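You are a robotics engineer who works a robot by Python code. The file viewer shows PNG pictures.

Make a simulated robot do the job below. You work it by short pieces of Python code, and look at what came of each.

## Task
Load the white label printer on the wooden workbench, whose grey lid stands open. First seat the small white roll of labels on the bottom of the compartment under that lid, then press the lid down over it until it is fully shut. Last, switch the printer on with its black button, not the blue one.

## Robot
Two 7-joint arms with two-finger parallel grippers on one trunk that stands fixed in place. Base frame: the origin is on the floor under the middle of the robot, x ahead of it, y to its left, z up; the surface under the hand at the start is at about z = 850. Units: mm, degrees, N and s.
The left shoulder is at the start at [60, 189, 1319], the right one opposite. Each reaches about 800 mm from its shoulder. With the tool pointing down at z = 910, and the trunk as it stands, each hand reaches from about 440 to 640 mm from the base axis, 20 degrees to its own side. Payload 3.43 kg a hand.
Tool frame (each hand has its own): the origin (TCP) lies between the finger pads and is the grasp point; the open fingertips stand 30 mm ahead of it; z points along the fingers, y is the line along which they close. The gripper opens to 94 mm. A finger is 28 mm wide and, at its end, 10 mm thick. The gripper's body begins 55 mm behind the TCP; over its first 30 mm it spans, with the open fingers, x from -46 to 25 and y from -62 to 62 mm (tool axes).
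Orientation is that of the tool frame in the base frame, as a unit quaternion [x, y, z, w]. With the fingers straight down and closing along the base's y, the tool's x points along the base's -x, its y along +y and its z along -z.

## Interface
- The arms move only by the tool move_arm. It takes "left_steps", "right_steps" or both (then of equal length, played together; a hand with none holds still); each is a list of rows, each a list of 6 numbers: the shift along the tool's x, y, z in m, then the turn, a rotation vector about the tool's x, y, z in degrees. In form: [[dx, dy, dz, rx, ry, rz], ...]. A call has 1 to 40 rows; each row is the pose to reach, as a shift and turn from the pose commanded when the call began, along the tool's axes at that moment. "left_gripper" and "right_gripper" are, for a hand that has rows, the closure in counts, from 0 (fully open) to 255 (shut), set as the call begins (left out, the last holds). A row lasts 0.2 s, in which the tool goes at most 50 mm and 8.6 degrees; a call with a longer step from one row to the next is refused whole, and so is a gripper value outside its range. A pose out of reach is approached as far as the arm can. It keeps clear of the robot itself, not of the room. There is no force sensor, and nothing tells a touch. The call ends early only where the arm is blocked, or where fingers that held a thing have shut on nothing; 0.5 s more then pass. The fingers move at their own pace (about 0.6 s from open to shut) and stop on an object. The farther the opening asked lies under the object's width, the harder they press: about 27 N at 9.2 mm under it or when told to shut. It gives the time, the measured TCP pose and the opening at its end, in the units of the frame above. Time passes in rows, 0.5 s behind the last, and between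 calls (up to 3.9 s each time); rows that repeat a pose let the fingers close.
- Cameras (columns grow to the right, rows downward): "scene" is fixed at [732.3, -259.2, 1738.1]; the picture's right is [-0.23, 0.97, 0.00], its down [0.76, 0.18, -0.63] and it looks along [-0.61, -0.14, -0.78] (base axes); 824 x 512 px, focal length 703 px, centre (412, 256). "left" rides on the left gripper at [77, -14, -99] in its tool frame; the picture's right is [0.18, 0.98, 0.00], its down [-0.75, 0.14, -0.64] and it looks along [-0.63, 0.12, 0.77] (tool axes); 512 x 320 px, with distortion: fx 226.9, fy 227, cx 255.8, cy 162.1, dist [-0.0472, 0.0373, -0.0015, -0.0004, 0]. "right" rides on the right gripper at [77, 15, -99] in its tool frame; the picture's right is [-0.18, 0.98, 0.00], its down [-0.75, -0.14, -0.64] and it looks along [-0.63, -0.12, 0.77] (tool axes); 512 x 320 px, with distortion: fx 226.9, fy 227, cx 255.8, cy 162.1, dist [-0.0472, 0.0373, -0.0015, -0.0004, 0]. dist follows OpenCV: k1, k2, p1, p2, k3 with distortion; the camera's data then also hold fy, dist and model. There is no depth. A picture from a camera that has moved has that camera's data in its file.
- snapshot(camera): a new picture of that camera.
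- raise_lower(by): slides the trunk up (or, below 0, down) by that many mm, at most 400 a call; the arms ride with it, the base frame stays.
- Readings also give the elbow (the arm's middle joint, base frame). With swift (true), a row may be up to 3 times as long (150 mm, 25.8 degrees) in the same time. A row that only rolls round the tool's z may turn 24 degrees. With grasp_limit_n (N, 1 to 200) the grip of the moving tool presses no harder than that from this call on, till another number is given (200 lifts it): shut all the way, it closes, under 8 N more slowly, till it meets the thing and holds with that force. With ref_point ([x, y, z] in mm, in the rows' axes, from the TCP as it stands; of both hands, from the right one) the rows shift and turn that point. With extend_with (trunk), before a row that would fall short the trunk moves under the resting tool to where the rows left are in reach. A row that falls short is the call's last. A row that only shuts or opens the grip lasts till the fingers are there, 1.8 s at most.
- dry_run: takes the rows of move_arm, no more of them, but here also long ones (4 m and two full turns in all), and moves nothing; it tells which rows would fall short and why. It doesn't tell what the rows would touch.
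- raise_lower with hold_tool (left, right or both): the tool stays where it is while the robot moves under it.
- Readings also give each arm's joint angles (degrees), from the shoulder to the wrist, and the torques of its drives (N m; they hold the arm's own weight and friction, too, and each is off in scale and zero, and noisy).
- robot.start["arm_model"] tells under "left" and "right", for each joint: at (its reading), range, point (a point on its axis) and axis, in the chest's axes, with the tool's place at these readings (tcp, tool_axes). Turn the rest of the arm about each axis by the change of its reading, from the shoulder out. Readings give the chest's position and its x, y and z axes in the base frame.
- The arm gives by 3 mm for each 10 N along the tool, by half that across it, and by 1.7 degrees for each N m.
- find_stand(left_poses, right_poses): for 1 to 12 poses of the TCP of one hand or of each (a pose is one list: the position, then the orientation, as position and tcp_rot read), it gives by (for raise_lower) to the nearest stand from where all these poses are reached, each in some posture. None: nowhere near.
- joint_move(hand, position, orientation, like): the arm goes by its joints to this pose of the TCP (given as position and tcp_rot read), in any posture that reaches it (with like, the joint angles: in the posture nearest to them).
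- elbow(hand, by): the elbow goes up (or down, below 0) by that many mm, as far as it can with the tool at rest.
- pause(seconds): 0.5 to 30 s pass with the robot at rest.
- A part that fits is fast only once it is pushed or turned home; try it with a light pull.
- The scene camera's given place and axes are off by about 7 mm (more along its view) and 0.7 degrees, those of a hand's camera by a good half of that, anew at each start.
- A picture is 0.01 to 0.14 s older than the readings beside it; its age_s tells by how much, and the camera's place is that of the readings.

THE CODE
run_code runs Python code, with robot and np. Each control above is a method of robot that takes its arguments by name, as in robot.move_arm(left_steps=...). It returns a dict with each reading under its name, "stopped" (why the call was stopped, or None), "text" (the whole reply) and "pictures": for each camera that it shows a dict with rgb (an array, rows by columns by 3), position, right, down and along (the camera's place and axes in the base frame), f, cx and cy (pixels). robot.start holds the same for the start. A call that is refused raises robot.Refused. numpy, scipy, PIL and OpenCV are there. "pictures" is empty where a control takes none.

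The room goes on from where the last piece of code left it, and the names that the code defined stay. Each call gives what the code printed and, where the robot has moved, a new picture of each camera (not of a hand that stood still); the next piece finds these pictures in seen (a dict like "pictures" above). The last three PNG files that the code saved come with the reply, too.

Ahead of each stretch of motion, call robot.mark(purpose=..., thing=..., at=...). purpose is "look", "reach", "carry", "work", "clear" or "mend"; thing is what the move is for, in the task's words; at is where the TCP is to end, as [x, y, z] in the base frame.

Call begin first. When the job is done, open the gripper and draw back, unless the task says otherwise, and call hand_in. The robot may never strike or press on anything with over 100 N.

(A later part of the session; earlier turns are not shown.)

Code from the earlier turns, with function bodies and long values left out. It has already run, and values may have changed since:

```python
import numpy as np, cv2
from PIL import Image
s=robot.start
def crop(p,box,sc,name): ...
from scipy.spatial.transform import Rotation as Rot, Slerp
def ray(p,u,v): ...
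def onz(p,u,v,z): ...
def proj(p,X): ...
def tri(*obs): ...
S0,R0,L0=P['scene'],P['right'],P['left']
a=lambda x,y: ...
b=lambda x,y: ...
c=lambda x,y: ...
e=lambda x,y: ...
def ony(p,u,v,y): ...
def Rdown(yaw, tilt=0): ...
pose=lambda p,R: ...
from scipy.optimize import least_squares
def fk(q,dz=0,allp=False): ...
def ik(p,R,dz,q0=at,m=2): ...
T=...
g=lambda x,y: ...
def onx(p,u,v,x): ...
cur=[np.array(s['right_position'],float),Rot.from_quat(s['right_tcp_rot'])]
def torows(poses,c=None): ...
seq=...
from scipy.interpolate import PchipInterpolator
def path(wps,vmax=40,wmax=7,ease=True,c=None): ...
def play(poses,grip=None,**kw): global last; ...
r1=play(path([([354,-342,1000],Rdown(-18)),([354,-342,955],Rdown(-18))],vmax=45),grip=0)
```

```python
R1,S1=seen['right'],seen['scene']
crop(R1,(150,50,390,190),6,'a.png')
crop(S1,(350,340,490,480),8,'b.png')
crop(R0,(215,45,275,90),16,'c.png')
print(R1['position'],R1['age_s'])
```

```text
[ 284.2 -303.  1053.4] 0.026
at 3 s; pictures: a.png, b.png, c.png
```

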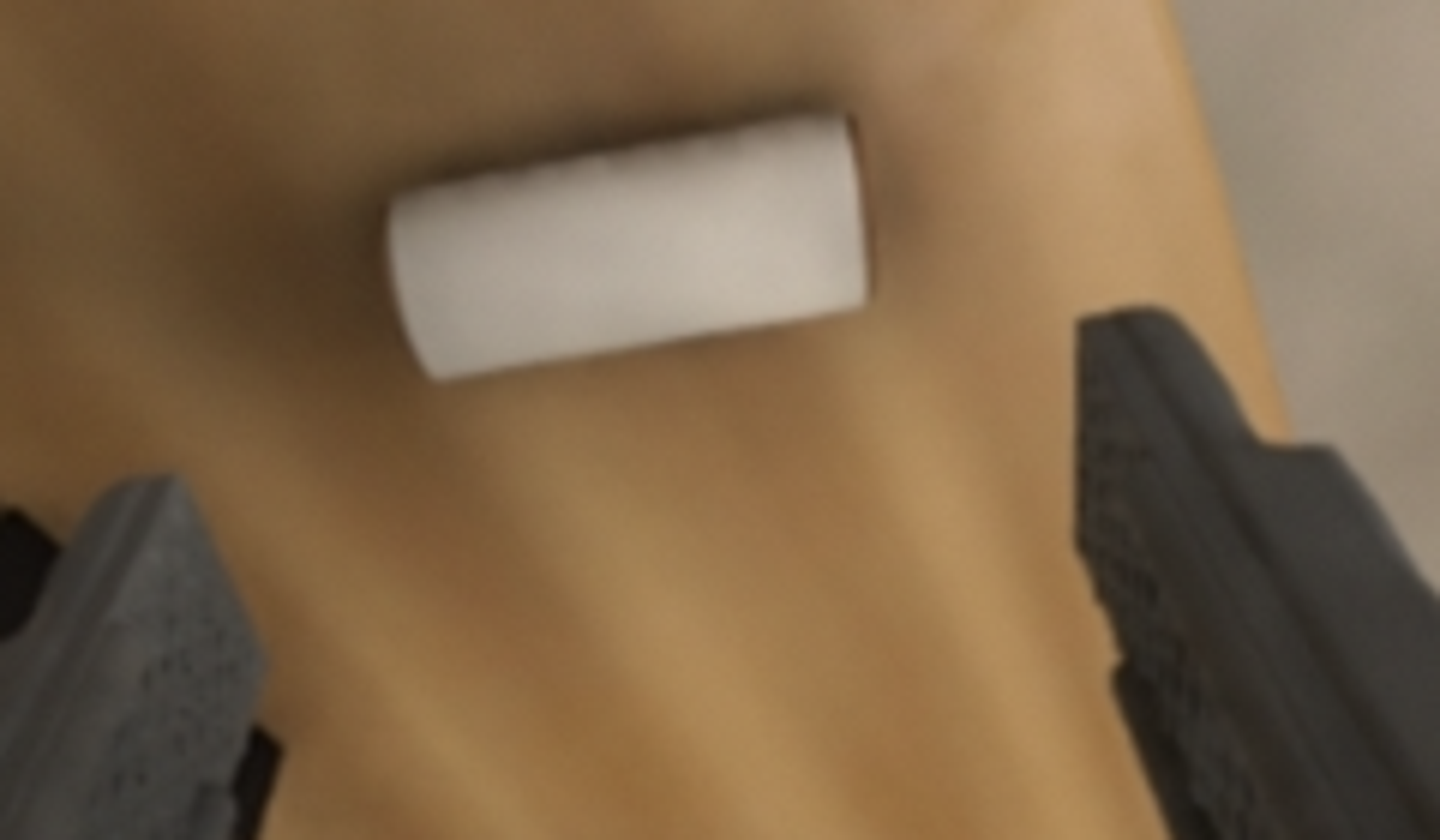

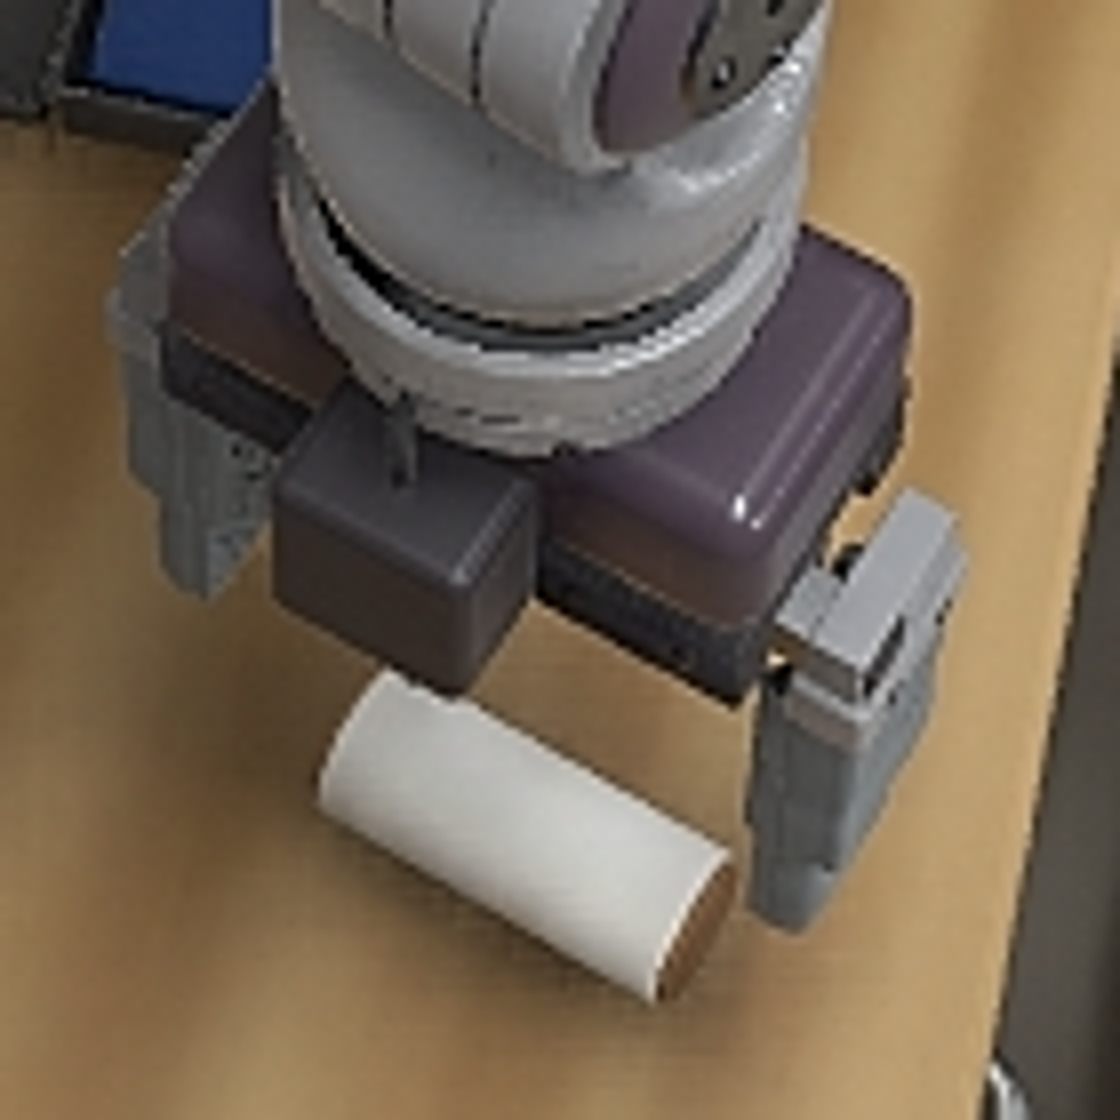

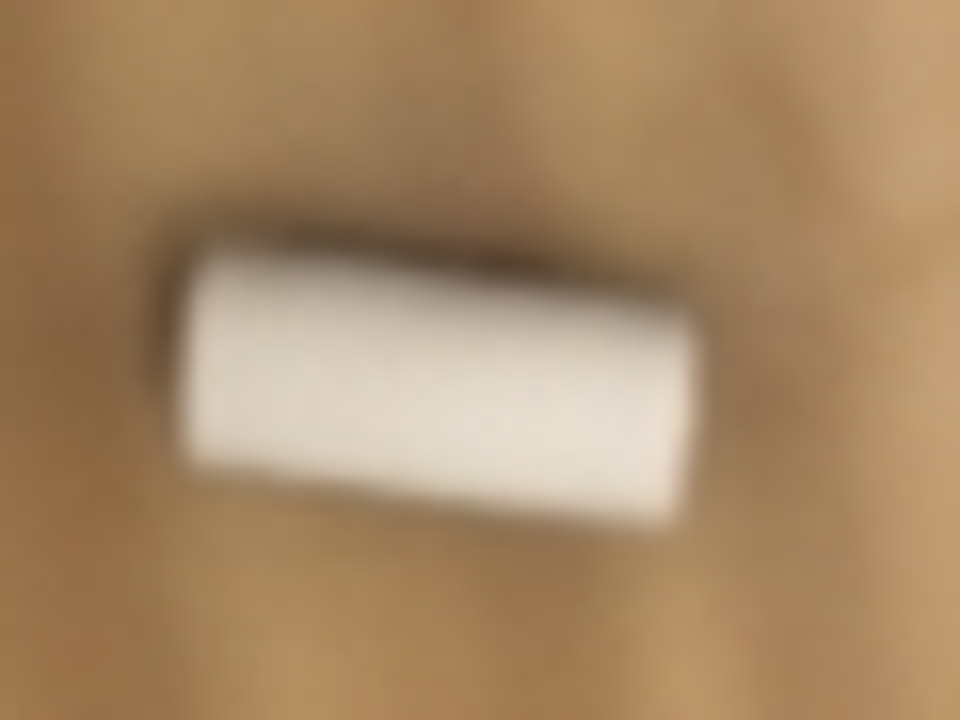

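```python
def adj(p,d):
    q=dict(p);A=np.stack([p['right'],p['down'],p['along']],1)
    q['position']=p['position']+A@d[:3];B=A@Rot.from_rotvec(np.radians(d[3:6])).as_matrix()
    q['right'],q['down'],q['along']=B.T;return q
def cc(p,x): return adj(p,x[6:12] if 'dist' in p else x[:6])
def cylc(p,c0,ang,L,r):
    ax=np.array([np.cos(np.radians(ang)),np.sin(np.radians(ang)),0]);v=p['position']-c0;v=v-ax*(v@ax);D=np.linalg.norm(v);v/=D;w=np.cross(ax,v)
    k=r/D
    return proj(p,np.array([c0+sa*ax*L/2+r*(k*v+sw*np.sqrt(1-k*k)*w) for sa in(-1,1) for sw in(-1,1)]))
def px(x0,y0,sc,l): return np.array(l,float)/sc+[x0-.5,y0-.5]
cyl=[(S1,px(350,340,8,[(390,668),(320,800),(728,855),(655,1000)])),(R0,px(215,45,16,[(200,240),(182,465),(697,305),(678,528)])),(R1,px(150,50,6,[(397,190),(435,383),(845,110),(868,305)]))]
pairs=[[a(822,703),c(271,97)],[a(865,868),c(386,66)],[a(733,588),c(103,15)],[a(660,582),c(57,29)],[b(257,130),c(635,388)],[b(413,152),c(706,367)],[b(182,388),c(700,508)],[b(349,413),c(768,494)]]
def tp(r,v): return np.array(r['right_position'])+Rot.from_quat(r['right_tcp_rot']).apply(v)
def tpl(r,v): return np.array(r['left_position'])+Rot.from_quat(r['left_tcp_rot']).apply(v)
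def res(x):
    o=[x[:3]/[4,4,7],x[3:6]/.45,x[6:9]/2.3,x[9:12]/.25]
    for p,uv in cyl: o.append((cylc(cc(p,x),x[12:15],*x[15:18])-uv).ravel()/.5)
    for i,pr in enumerate(pairs):
        for p,u,v in pr: o.append((proj(cc(p,x),x[18+3*i:21+3*i])[0]-[u,v])/.7)
    return np.concatenate(o)
x0=np.r_[np.zeros(12),354,-342,866,72,65,14,np.concatenate([tri(*pr)[0] for pr in pairs])]
f=least_squares(res,x0);x=f.x;sd=np.sqrt(np.diag(np.linalg.inv(f.jac.T@f.jac)))
print(f.cost,x[:12].round(2).tolist(),'\n',x[12:18],sd[12:18],'\n',x[18:].reshape(-1,3))
def overlay(p,box,sc,lines,name):
    im=np.array(Image.fromarray(p['rgb']).crop(box).resize(((box[2]-box[0])*sc,(box[3]-box[1])*sc),Image.BICUBIC))
    for L in lines:
        L=np.array(L,float);L=np.concatenate([np.linspace(L[i],L[i+1],8) for i in range(len(L)-1)])
        uv=(proj(p,L)+.5-box[:2])*sc
        cv2.polylines(im,[uv.round().astype(np.int32)],False,(255,0,0),1,cv2.LINE_AA)
    Image.fromarray(im).save(name)
def fing(r):
    w=r['right_width']/2;o=[]
    for sg in(-1,1):
        o.append(tp(r,[[-14,sg*w,30],[14,sg*w,30],[14,sg*(w+10),30],[-14,sg*(w+10),30],[-14,sg*w,30],[-14,sg*w,-30],[14,sg*w,-30],[14,sg*w,30]]))
    return o
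overlay(cc(R1,x),(60,60,470,270),3,fing(r1),'a.png')
overlay(cc(S1,x),(350,340,490,480),8,fing(r1),'b.png')
overlay(cc(S0,x),(400,130,580,270),7,fing(s),'c.png')
```

```text
11.00495214548527 [-0.18, -0.0, 7.04, -0.11, 0.22, -0.12, 1.0, -0.12, -0.86, 0.18, -0.2, -0.14] 
 [ 352.  -341.1  865.7   72.    64.2   13.2] [2.  2.1 3.7 0.4 0.8 0.2] 
 [[ 213.4 -588.9  940.1]
 [ 211.9 -590.6  854.4]
 [ 183.1 -626.6  942.9]
 [ 184.6 -648.4  940.7]
 [ 348.8 -500.5  946.5]
 [ 345.5 -461.4  946.7]
 [ 416.9 -496.1  944.8]
 [ 414.5 -455.5  947.1]]
at 3 s; pictures: a.png, b.png, c.png
```

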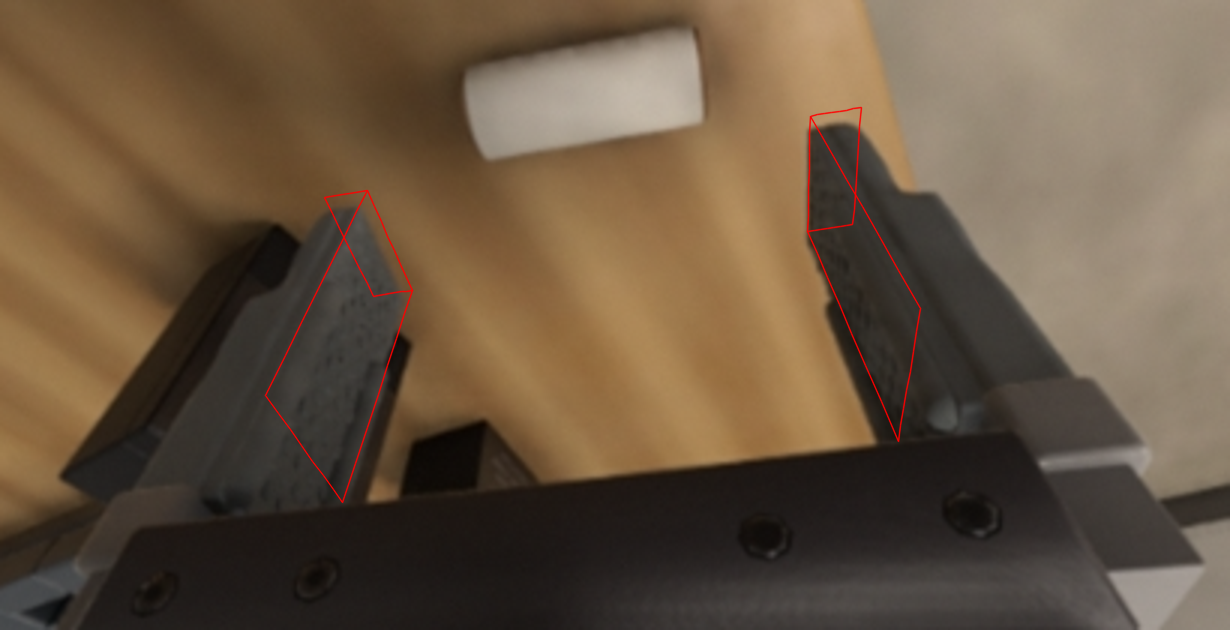

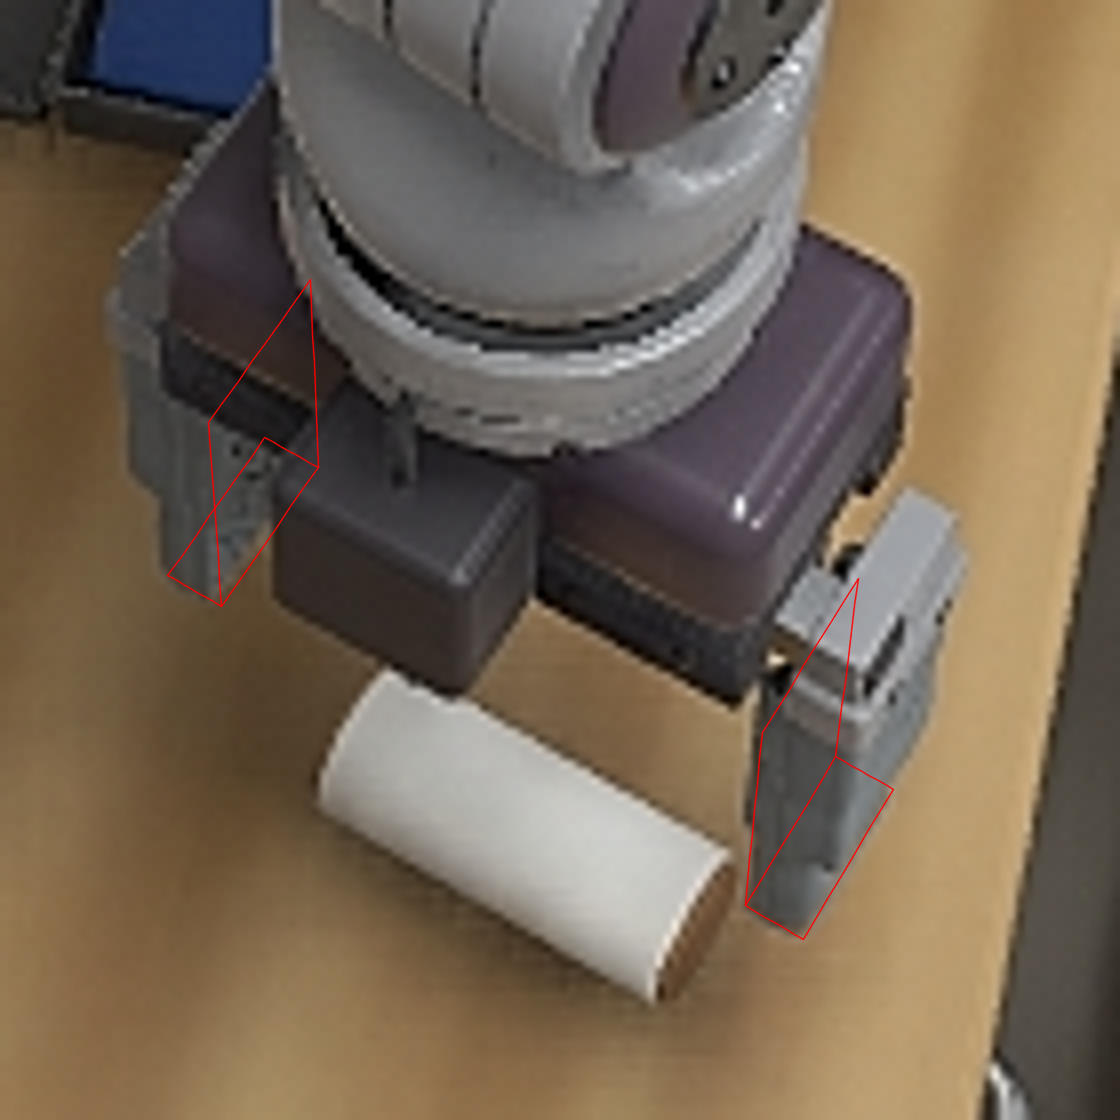

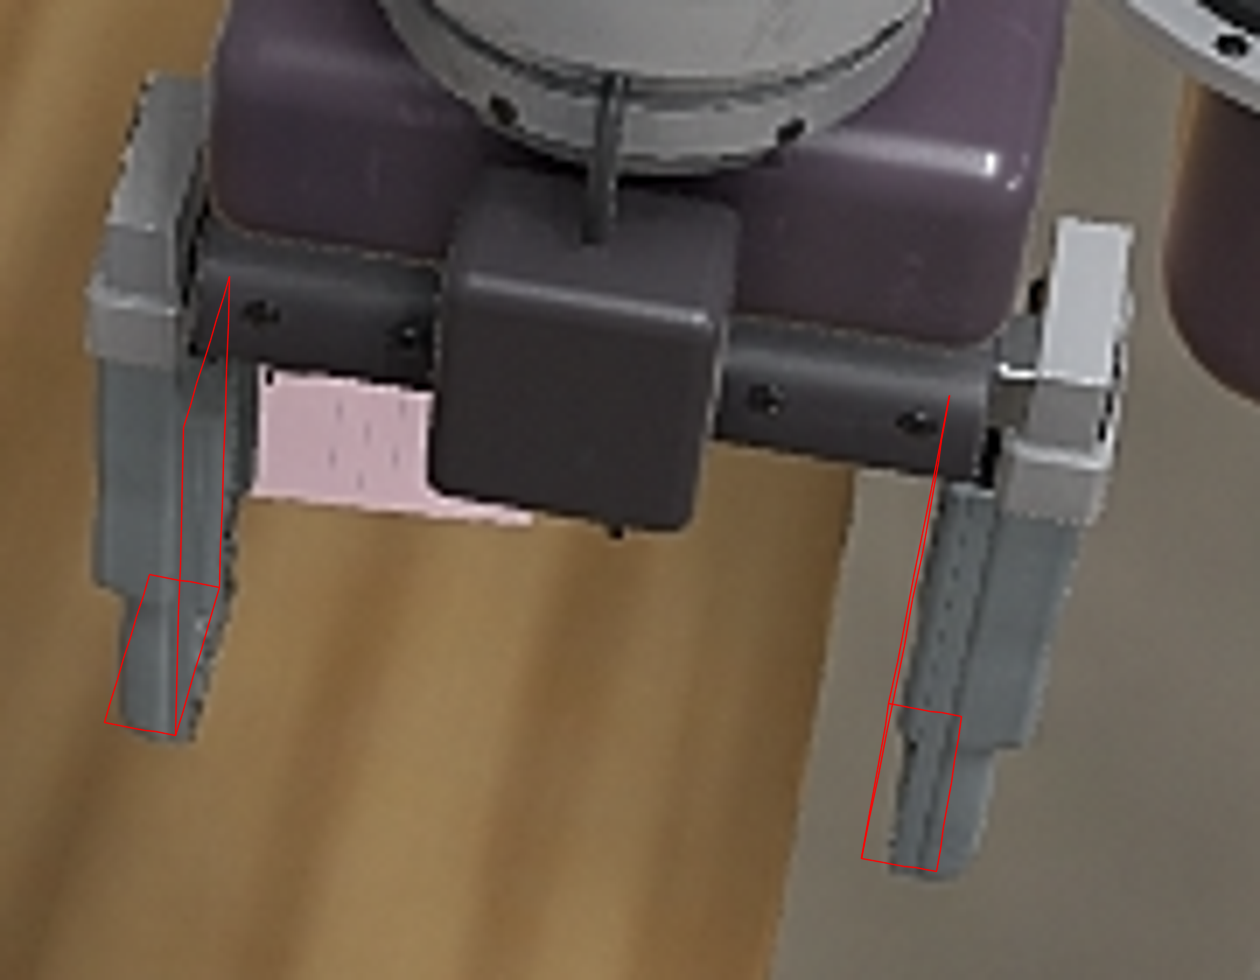

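```python
tips=[(S0,s,(-1,-1),px(400,130,7,[(194,743)])[0]),(S0,s,(-1,1),px(400,130,7,[(888,875)])[0]),
      (S1,r1,(-1,-1),px(350,340,8,[(208,602)])[0]),(S1,r1,(-1,1),px(350,340,8,[(749,913)])[0]),
      (R1,r1,(1,-1),px(150,50,6,[(178,473)])[0]),(R1,r1,(-1,-1),px(150,50,6,[(268,668)])[0]),(R1,r1,(1,1),px(150,50,6,[(1078,318)])[0]),(R1,r1,(-1,1),px(150,50,6,[(1076,548)])[0])]
def tipres(x,k):
    o=[(k-[13,0,30])/[1.5,.7,.5]]
    for p,r,(sx,sy),uv in tips:
        o.append((proj(cc(p,x),tp(r,[sx*k[0],sy*(r['right_width']/2+k[1]),k[2]]))[0]-uv)/.7)
    return np.concatenate(o)
f=least_squares(lambda x:np.r_[res(x[:-3]),tipres(x,x[-3:])],np.r_[x0,13,0,30]);x=f.x;sd=np.sqrt(np.diag(np.linalg.inv(f.jac.T@f.jac)))
print(f.cost,x[:12].round(2).tolist(),'\n',x[12:18],sd[12:18],'\n',x[18:].reshape(-1,3),tipres(x,x[-3:]))
Sc=cc(S0,x);zt=x[20]
for n,q in dict(front_near=a(822,703),front_far=a(962,392),back_near=a(275,595),back_far=a(447,298),in_bn=a(292,588),in_bf=a(452,312),in_ff=a(695,355),in_fn=a(552,638)).items(): print(n,onz(Sc,*q[1:],zt))
```

```text
19.177745733128337 [-6.23, -2.44, 7.19, -0.25, 0.52, -0.81, 1.68, -3.33, -0.42, 0.12, -0.16, -0.08] 
 [ 350.6 -339.5  863.6   72.1   64.1   13.2] [0.4 0.4 1.2 0.3 0.5 0.2] 
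 [[ 211.8 -590.8  933.1]
 [ 210.4 -591.5  847.5]
 [ 181.1 -629.3  935.1]
 [ 182.6 -651.4  932.6]
 [ 348.  -500.7  941.8]
 [ 344.4 -461.3  942.6]
 [ 416.4 -495.9  940.4]
 [ 413.7 -455.   943.2]
 [  13.9    0.8   29.9]] [ 0.6  1.1 -0.2 -0.7 -0.5 -0.3 -0.1  0.6 -0.1 -1.4 -0.2  0.1 -0.7  0.4 -0.4  0.6  0.4 -0.  -0.1]
front_near [ 211.7 -590.8  933.1]
front_far [  93.2 -591.8  933.1]
back_near [ 214.2 -755.4  933.1]
back_far [  96.1 -756.9  933.1]
in_bn [ 210.7 -751.8  933.1]
in_bf [ 101.1 -752.9  933.1]
in_ff [  99.1 -674.8  933.1]
in_fn [ 209.1 -672.9  933.1]
at 3 s; pictures: none, as the robot has not moved
```

```python
X=x.copy()
robot.mark(purpose='reach',thing='small white roll of labels',at=[350.5,-340.5,888])
r2=play(path([([350.5,-340.5,915],Rdown(-18)),([350.5,-340.5,888],Rdown(-18))],vmax=22))
r3=play([tuple(cur)],grip=255,grasp_limit_n=18)
```

```text
stopped None | cmd [ 350.5 -340.5  888. ] meas [350.5, -339.1, 890.0] rot err [0.  0.1 0.1] w 93.8
 q [27.2, 56.5, 36.0, 87.2, -4.4, 0.2, -4.8] tau [-0.17, -19.32, -5.3, -0.88, -0.06, -0.01, 0.05] chest [2.3, -1.2, 1319.0]
stopped None | cmd [ 350.5 -340.5  888. ] meas [350.9, -339.6, 889.9] rot err [0.  0.1 0.1] w 61.6
 q [27.2, 56.5, 35.9, 87.0, -4.1, 0.6, -5.1] tau [0.61, -18.16, -5.39, -0.58, 0.02, 0.09, -0.04] chest [2.5, -1.2, 1319.0]
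at 6 s; pictures: scene, right
```

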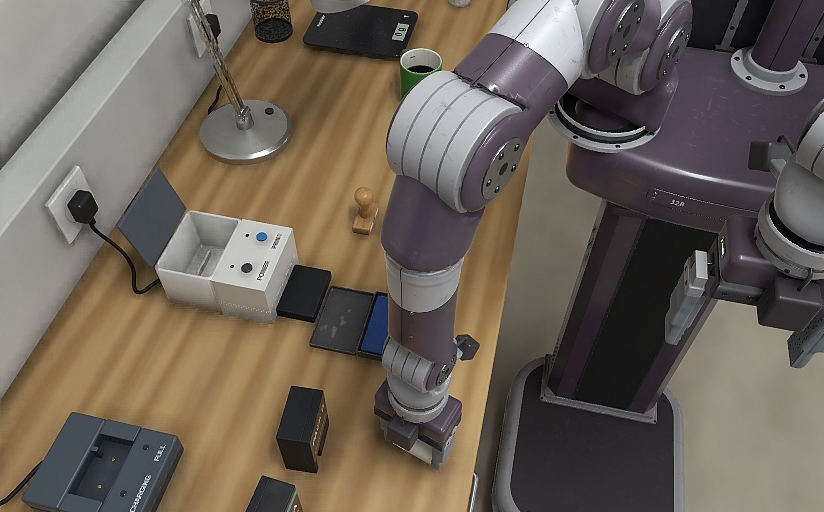

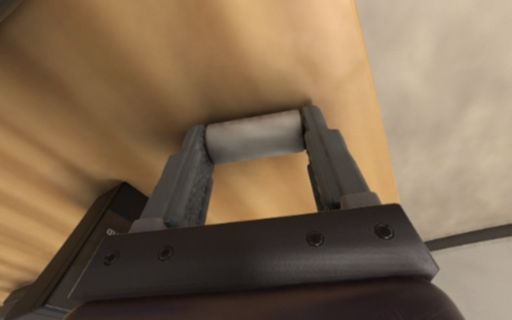

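```python
R3=seen['right']
robot.mark(purpose='carry',thing='small white roll of labels',at=[155,-709,893])
r4=play(path([([345,-348,945],Rdown(-20)),([270,-480,1015],Rdown(-56,2)),([158,-650,1015],Rdown(-90,10))],vmax=40))
R4,S4=r4['pictures']['right'],r4['pictures']['scene']
crop(R4,(100,0,420,200),4,'a.png')
crop(R3,(150,70,390,210),6,'b.png')
```

```text
stopped None | cmd [ 158. -650. 1015.] meas [158.0, -650.8, 1015.1] rot err [-0.1  0.   0.1] w 60.4
 q [77.0, 46.5, 25.9, 79.9, -7.6, 17.8, 20.1] tau [-0.49, -21.97, -7.55, -3.47, -0.06, -0.29, 0.03] chest [0.8, -2.1, 1318.2]
Traceback (most recent call last):
  File "code13", line 5, in <module>
    R4,S4=r4['pictures']['right'],r4['pictures']['scene']
          ~~~~~~~~~~~~~~^^^^^^^^^
KeyError: 'right'
at 10 s; pictures: scene, right
```

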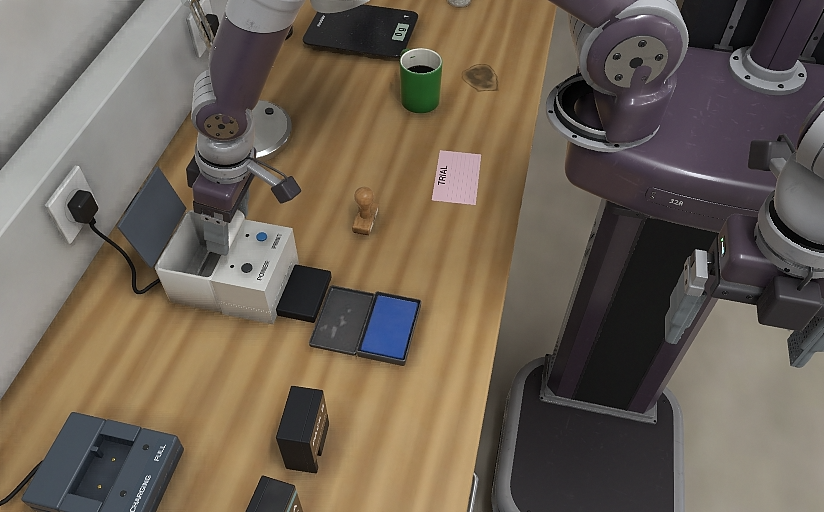

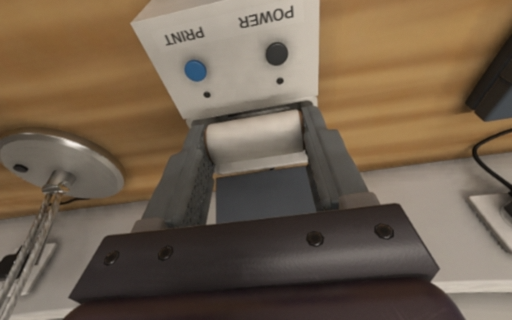

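```python
R4,S4=seen['right'],seen['scene']
crop(R4,(120,0,350,140),6,'a.png')
im=np.concatenate([R3['rgb'][90:190,160:360],R4['rgb'][90:230,160:360]],0)
Image.fromarray(im).resize((1200,1440),Image.BICUBIC).save('b.png')
crop(S4,(150,160,310,330),7,'c.png')
```

```text
at 10 s; pictures: a.png, b.png, c.png
```

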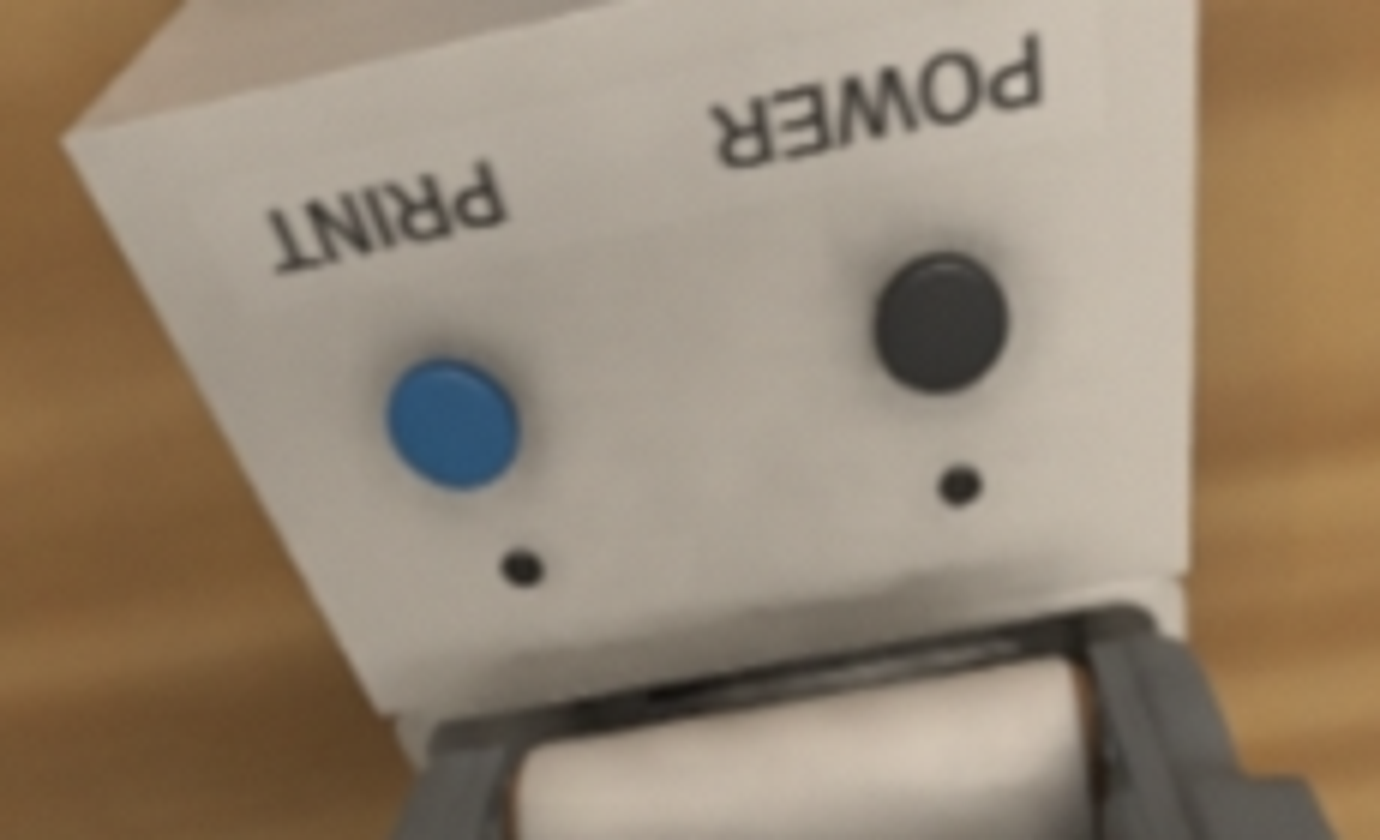

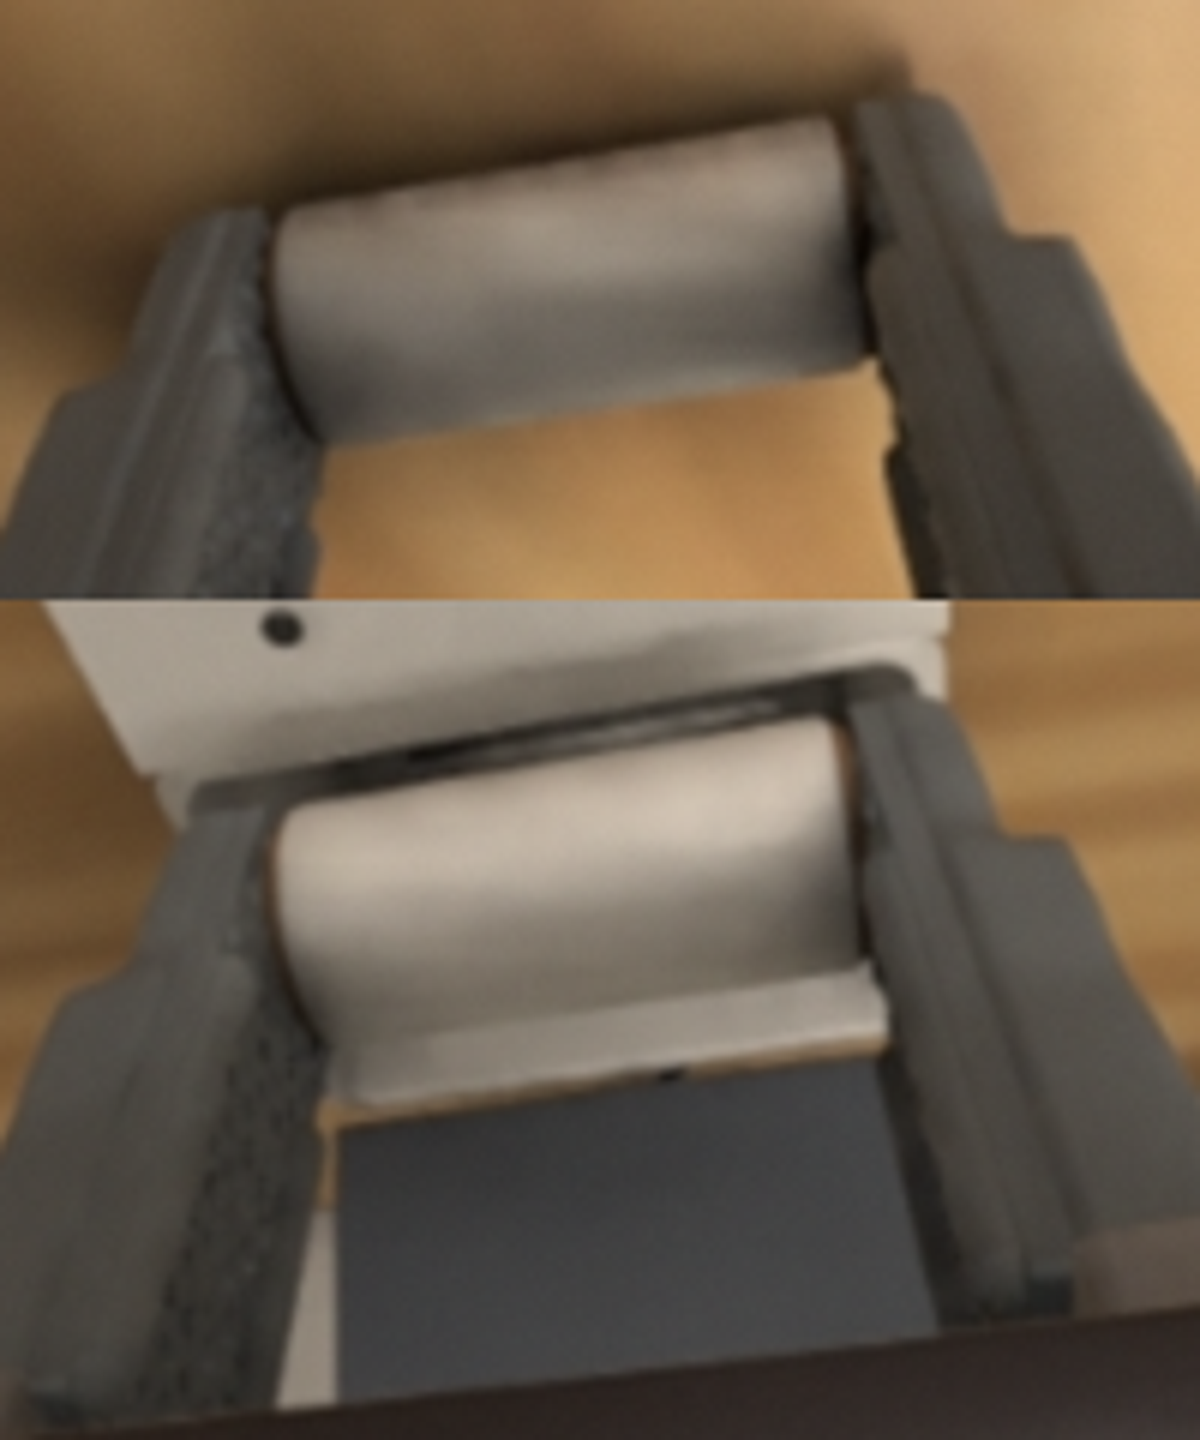

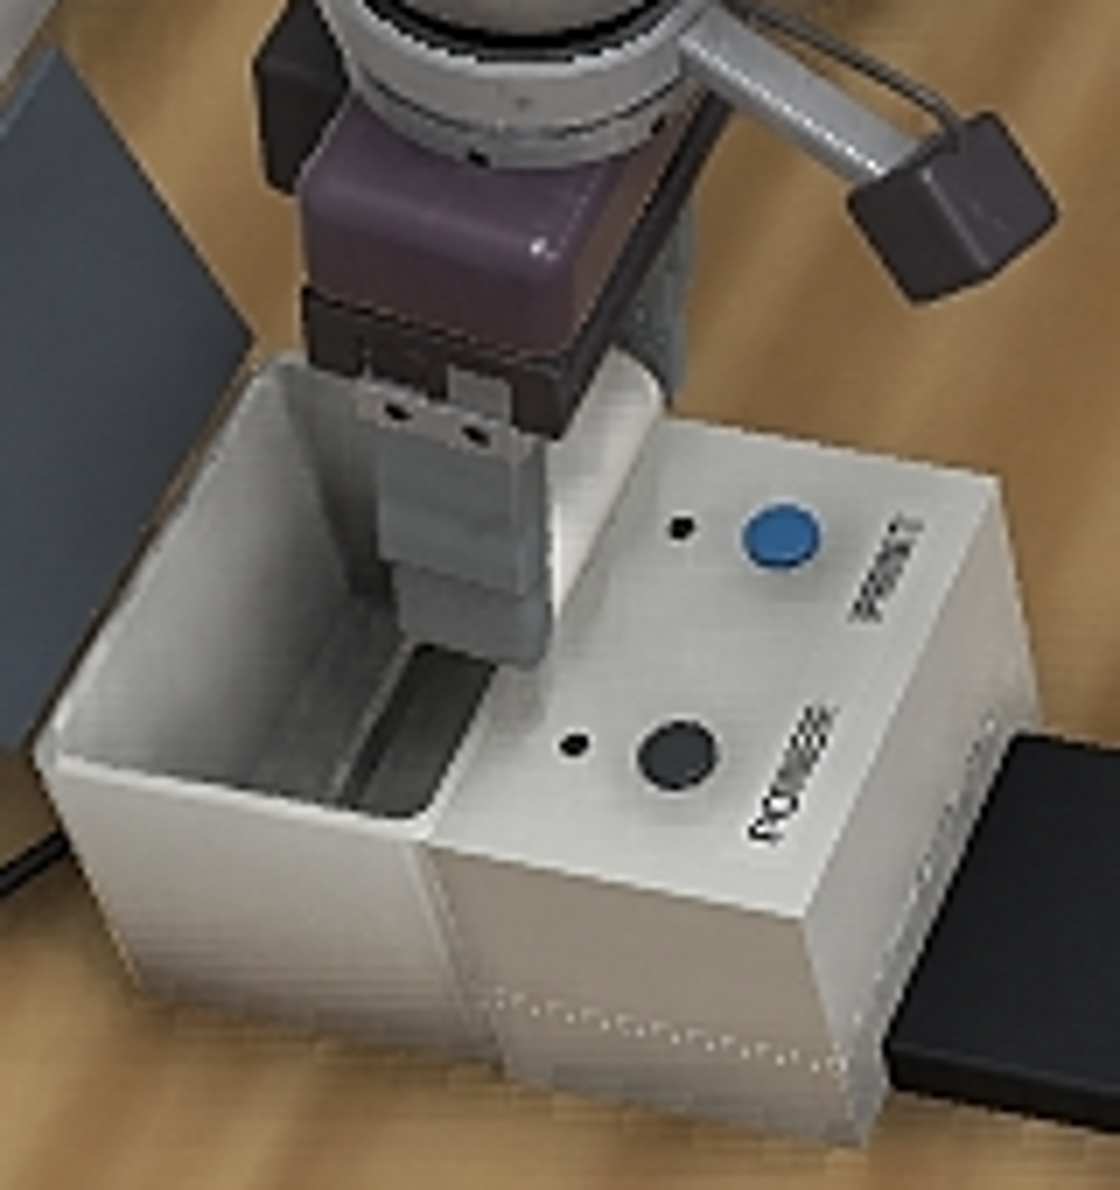

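```python
h=lambda x,y:(R4,120+x/6-.5,y/6-.5)
h2=lambda x,y:(R4,160+x/6-.5,90+(y-600)/6-.5)
k4=lambda x,y:(S4,150+x/7-.5,160+y/7-.5)
names='cx ym yaw zt W D1 D2 zb bx by bh ly lh t hy hz ty tz LW'.split()
p0=[153,-670,1,934,59.5,80,86,850,30,41,4,19,1,4,-91,1,-113,85,60]
def W(m,v): return np.array([m['cx'],m['ym'],m['zt']])+Rot.from_euler('z',m['yaw'],degrees=True).apply(v)
obs=[(lambda m:[m['W'],m['D1'],0],[k4(802,916),c(271,97)]),
 (lambda m:[-m['W'],m['D1'],0],[k4(998,478),h(62,137)]),
 (lambda m:[m['W'],m['D1'],m['zb']-m['zt']],[k4(862,1146),c(386,66)]),
 (lambda m:[m['W'],0,0],[a(557,651),h(1188,573),c(82,133)]),
 (lambda m:[-m['W'],0,0],[a(710,347),h(381,718)]),
 (lambda m:[m['bx'],m['by'],m['bh']],[k4(678,753),h(941,323),c(103,15)]),
 (lambda m:[-m['bx'],m['by'],m['bh']],[k4(782,535),h(451,426)]),
 (lambda m:[m['bx'],m['ly'],m['lh']],[k4(574,744),h(960,486),c(57,29)]),
 (lambda m:[-m['bx'],m['ly'],m['lh']],[k4(681,527),h(522,568)]),
 (lambda m:[m['LW'],m['hy'],m['hz']],[e(333,905)]),
 (lambda m:[-m['LW'],m['hy'],m['hz']],[e(612,427),h2(336,1128),h2(877,1058)][:2]),
 (lambda m:[m['LW'],m['ty'],m['tz']],[e(78,578)]),
 (lambda m:[-m['LW'],m['ty'],m['tz']],[e(388,95)]),
 (lambda m:[m['W']-m['t'],-m['D2']+m['t'],0],[e(378,897)]),
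 (lambda m:[-m['W']+m['t'],-m['D2']+m['t'],0],[e(640,452)]),
 (lambda m:[-m['W']+m['t'],-m['t'],0],[e(1035,525),h(422,728)]),
 (lambda m:[m['W']-m['t'],-m['t'],0],[e(795,985),h(1155,595)]),
]
tips2=[(S4,r4,(-1,1),px(150,160,7,[(397,640)])[0])]
def full(x):
    m=dict(zip(names,x[45:]));o=[res(x[:42]),tipres(x,x[42:45]),[(x[14]-x[17]-m['zb'])/.5,(m['lh']-.7)/.5]]
    for fn,l in obs:
        for p,u,v in l: o.append((proj(cc(p,x),W(m,fn(m)))[0]-[u,v])/.6)
    o.append((cylc(cc(R3,x),x[12:15],*x[15:18])-px(160,90,6,[(287,210),(328,447),(828,115),(863,365)])).ravel()/1.2)
    o.append((proj(cc(S4,x),tp(r4,[0,r4['right_width']/2+10.5,29.5]))[0]-px(150,160,7,[(467,653)])[0])/.7)
    return np.concatenate(o)
f=least_squares(full,np.r_[X,p0]);x=f.x;sd=np.sqrt(np.diag(np.linalg.inv(f.jac.T@f.jac)))
m=dict(zip(names,x[45:]))
print(f.cost,len(f.fun),x[:12].round(2).tolist(),x[12:18],x[42:45])
print({n:(round(float(v),1),round(float(d),1)) for n,v,d in zip(names,x[45:],sd[45:])})
print('centre',W(m,[0,-m['D2']/2,0]),'button',W(m,[m['bx'],m['by'],m['bh']]),'lid',W(m,[0,m['hy'],m['hz']]),W(m,[0,m['ty'],m['tz']]))
Wi=lambda P_:Rot.from_euler('z',-m['yaw'],degrees=True).apply(P_-np.array([m['cx'],m['ym'],m['zt']]))
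Sc=cc(S0,x)
for z in (852,855,858,861,864):
    print(z,'corner',Wi(onz(Sc,*e(725,718)[1:],z)),'rib top',Wi(onz(Sc,*e(795,768)[1:],z)),Wi(onz(Sc,*e(697,955)[1:],z)),'rib foot',Wi(onz(Sc,*e(812,792)[1:],z)),Wi(onz(Sc,*e(722,960)[1:],z)))
def rect(w,y0,y1,z): return W(m,[[-w,y0,z],[w,y0,z],[w,y1,z],[-w,y1,z],[-w,y0,z]])
def model(zf=-80): return [rect(m['W'],0,m['D1'],0),rect(m['W']-m['t'],-m['t'],-m['D2']+m['t'],0),rect(m['W']-m['t'],-m['t'],-m['D2']+m['t'],zf),W(m,[[-m['LW'],m['hy'],m['hz']],[m['LW'],m['hy'],m['hz']],[m['LW'],m['ty'],m['tz']],[-m['LW'],m['ty'],m['tz']],[-m['LW'],m['hy'],m['hz']]])]
overlay(Sc,(110,155,310,330),7,model(),'a.png')
overlay(cc(R4,x),(120,0,370,240),5,model(),'b.png')
print('roll in tool',Rot.from_quat(r3['right_tcp_rot']).inv().apply(x[12:15]-r3['right_position']))
```

```text
56.98161534527365 163 [-10.5, 0.42, 1.7, 0.02, 0.86, -0.51, 2.01, -3.34, -2.0, 0.08, -0.29, 0.02] [ 350.4 -339.5  863.5   72.    63.7   13.3] [14.1  1.2 29.9]
{'cx': (150.1, 0.3), 'ym': (-671.4, 0.7), 'yaw': (0.4, 0.1), 'zt': (934.4, 1.0), 'W': (60.1, 0.3), 'D1': (80.8, 0.5), 'D2': (87.3, 0.9), 'zb': (850.4, 1.0), 'bx': (30.5, 0.2), 'by': (43.5, 0.6), 'bh': (4.7, 0.9), 'ly': (20.1, 0.5), 'lh': (0.6, 0.4), 't': (3.9, 0.3), 'hy': (-90.3, 0.9), 'hz': (1.3, 0.9), 'ty': (-112.8, 0.9), 'tz': (83.4, 1.1), 'LW': (59.9, 0.5)}
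centre [ 150.4 -715.   934.4] button [ 180.3 -627.7  939.1] lid [ 150.7 -761.7  935.7] [ 150.9 -784.2 1017.8]
852 corner [-57.5 -85.3 -82.4] rib top [-48.6 -66.3 -82.4] [  0.4 -66.1 -82.4] rib foot [-43.5 -60.5 -82.4] [  0.4 -60.9 -82.4]
855 corner [-55.3 -83.7 -79.4] rib top [-46.4 -64.8 -79.4] [  2.3 -64.6 -79.4] rib foot [-41.4 -59.  -79.4] [  2.4 -59.3 -79.4]
858 corner [-53.2 -82.  -76.4] rib top [-44.2 -63.2 -76.4] [  4.3 -63.  -76.4] rib foot [-39.2 -57.4 -76.4] [  4.3 -57.8 -76.4]
861 corner [-51.  -80.4 -73.4] rib top [-42.1 -61.6 -73.4] [  6.3 -61.4 -73.4] rib foot [-37.1 -55.9 -73.4] [  6.3 -56.2 -73.4]
864 corner [-48.8 -78.7 -70.4] rib top [-39.9 -60.  -70.4] [  8.3 -59.9 -70.4] rib foot [-35.  -54.3 -70.4] [  8.3 -54.7 -70.4]
roll in tool [ 0.4 -0.  26.4]
at 10 s; pictures: a.png, b.png
```

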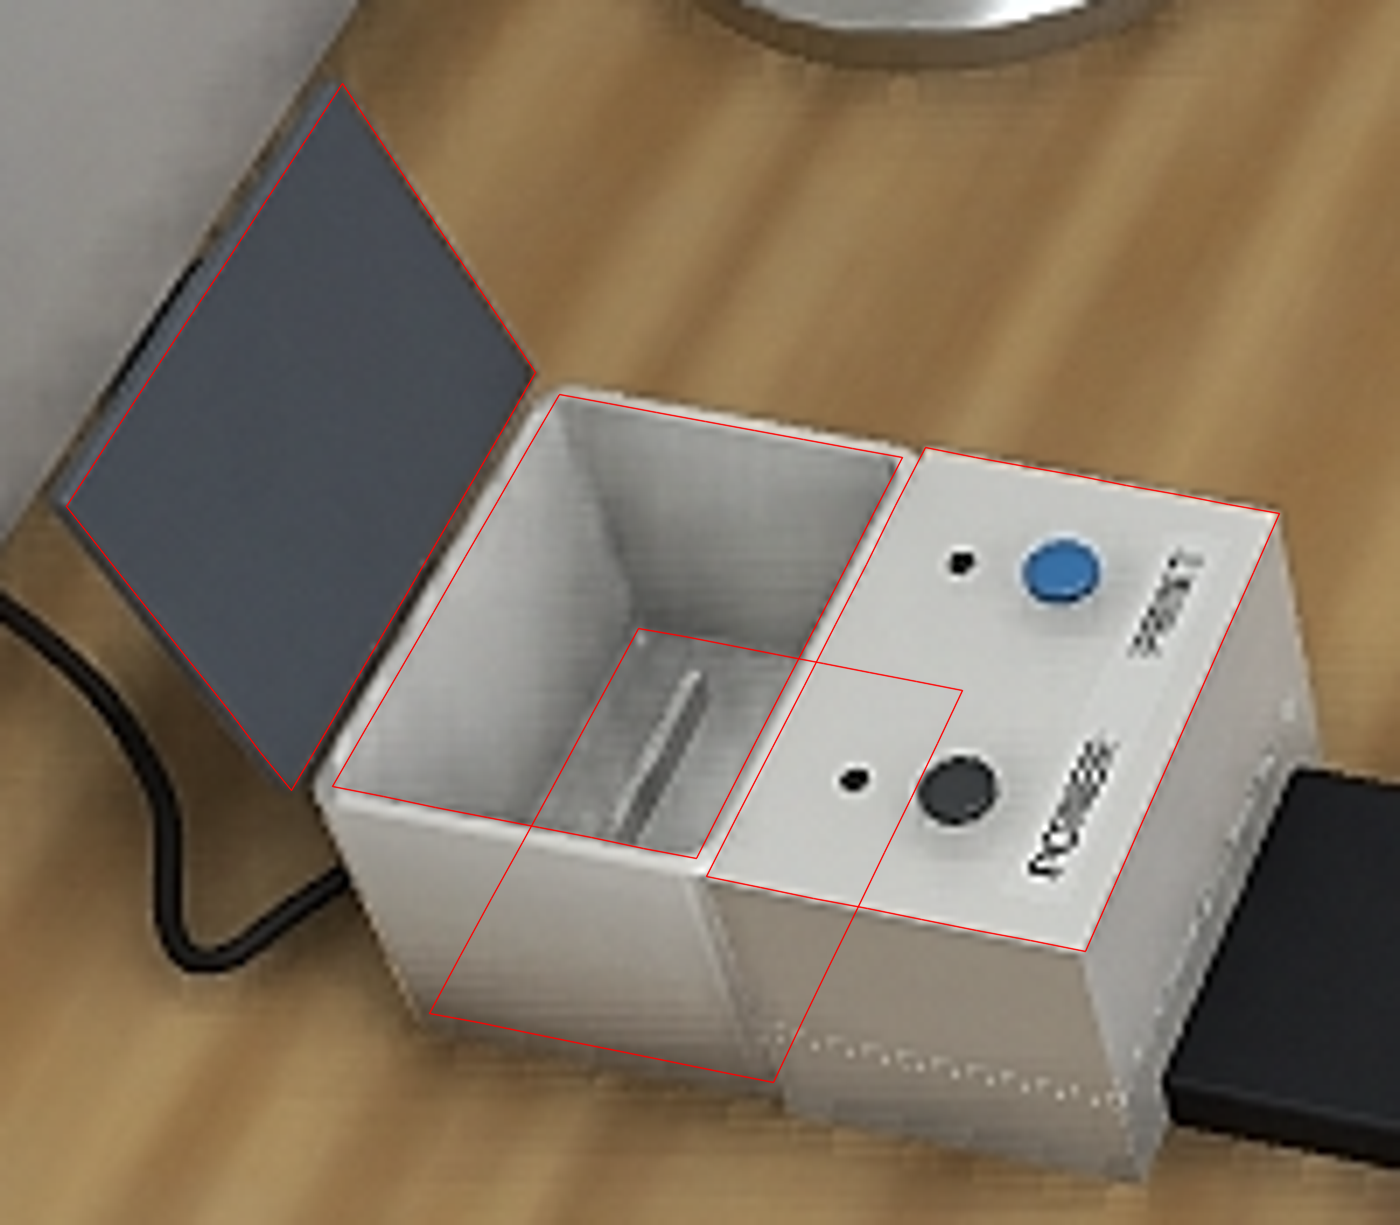

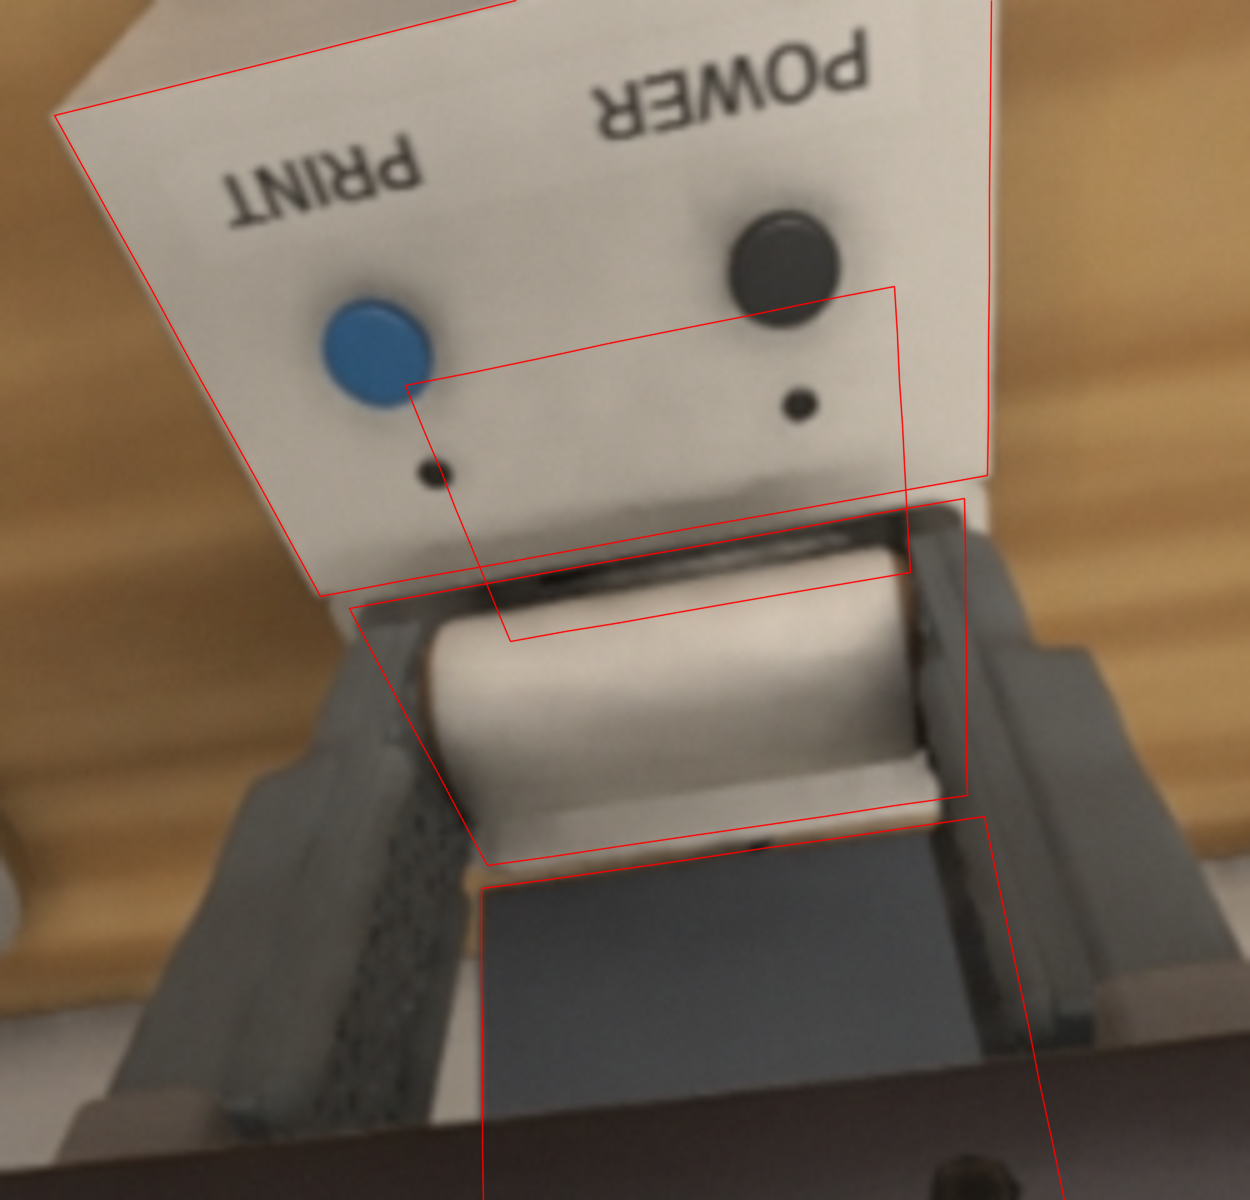

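```python
X=x.copy()
Rp=Rdown(-89.7,10)
pp=np.array([150.4,-714.4,867.2])-Rp.apply([0.4,0,26.4]);print(pp)
robot.mark(purpose='carry',thing='small white roll of labels',at=list(map(float,pp)))
ps=path([([152,-698,1003],Rp),(pp+[0,0,80],Rp),(pp+[0,0,40],Rp),(pp,Rp)],vmax=16)
print(np.array([p for p,_ in ps]))
r5=play(ps)
```

```text
[ 150.4 -710.2  893.3]
[[ 157.2 -656.5 1014.8]
 [ 155.6 -669.4 1013.5]
 [ 153.8 -684.  1009.9]
 [ 152.4 -695.1 1004.9]
 [ 151.3 -703.   996.8]
 [ 150.5 -709.   981.9]
 [ 150.4 -710.2  967.2]
 [ 150.4 -710.2  952.8]
 [ 150.4 -710.2  938.1]
 [ 150.4 -710.2  923.6]
 [ 150.4 -710.2  909.2]
 [ 150.4 -710.2  898.3]
 [ 150.4 -710.2  893.3]]
stopped None | cmd [ 150.4 -710.2  893.3] meas [150.6, -710.3, 896.9] rot err [-0.1 -0.1 -0.2] w 60.4
 q [79.5, 77.9, 16.6, 51.3, -4.6, 24.1, 14.6] tau [-0.45, -19.63, -6.31, -2.91, 0.08, -0.06, -0.03] chest [0.2, -1.2, 1319.7]
at 13 s; pictures: scene, right
```

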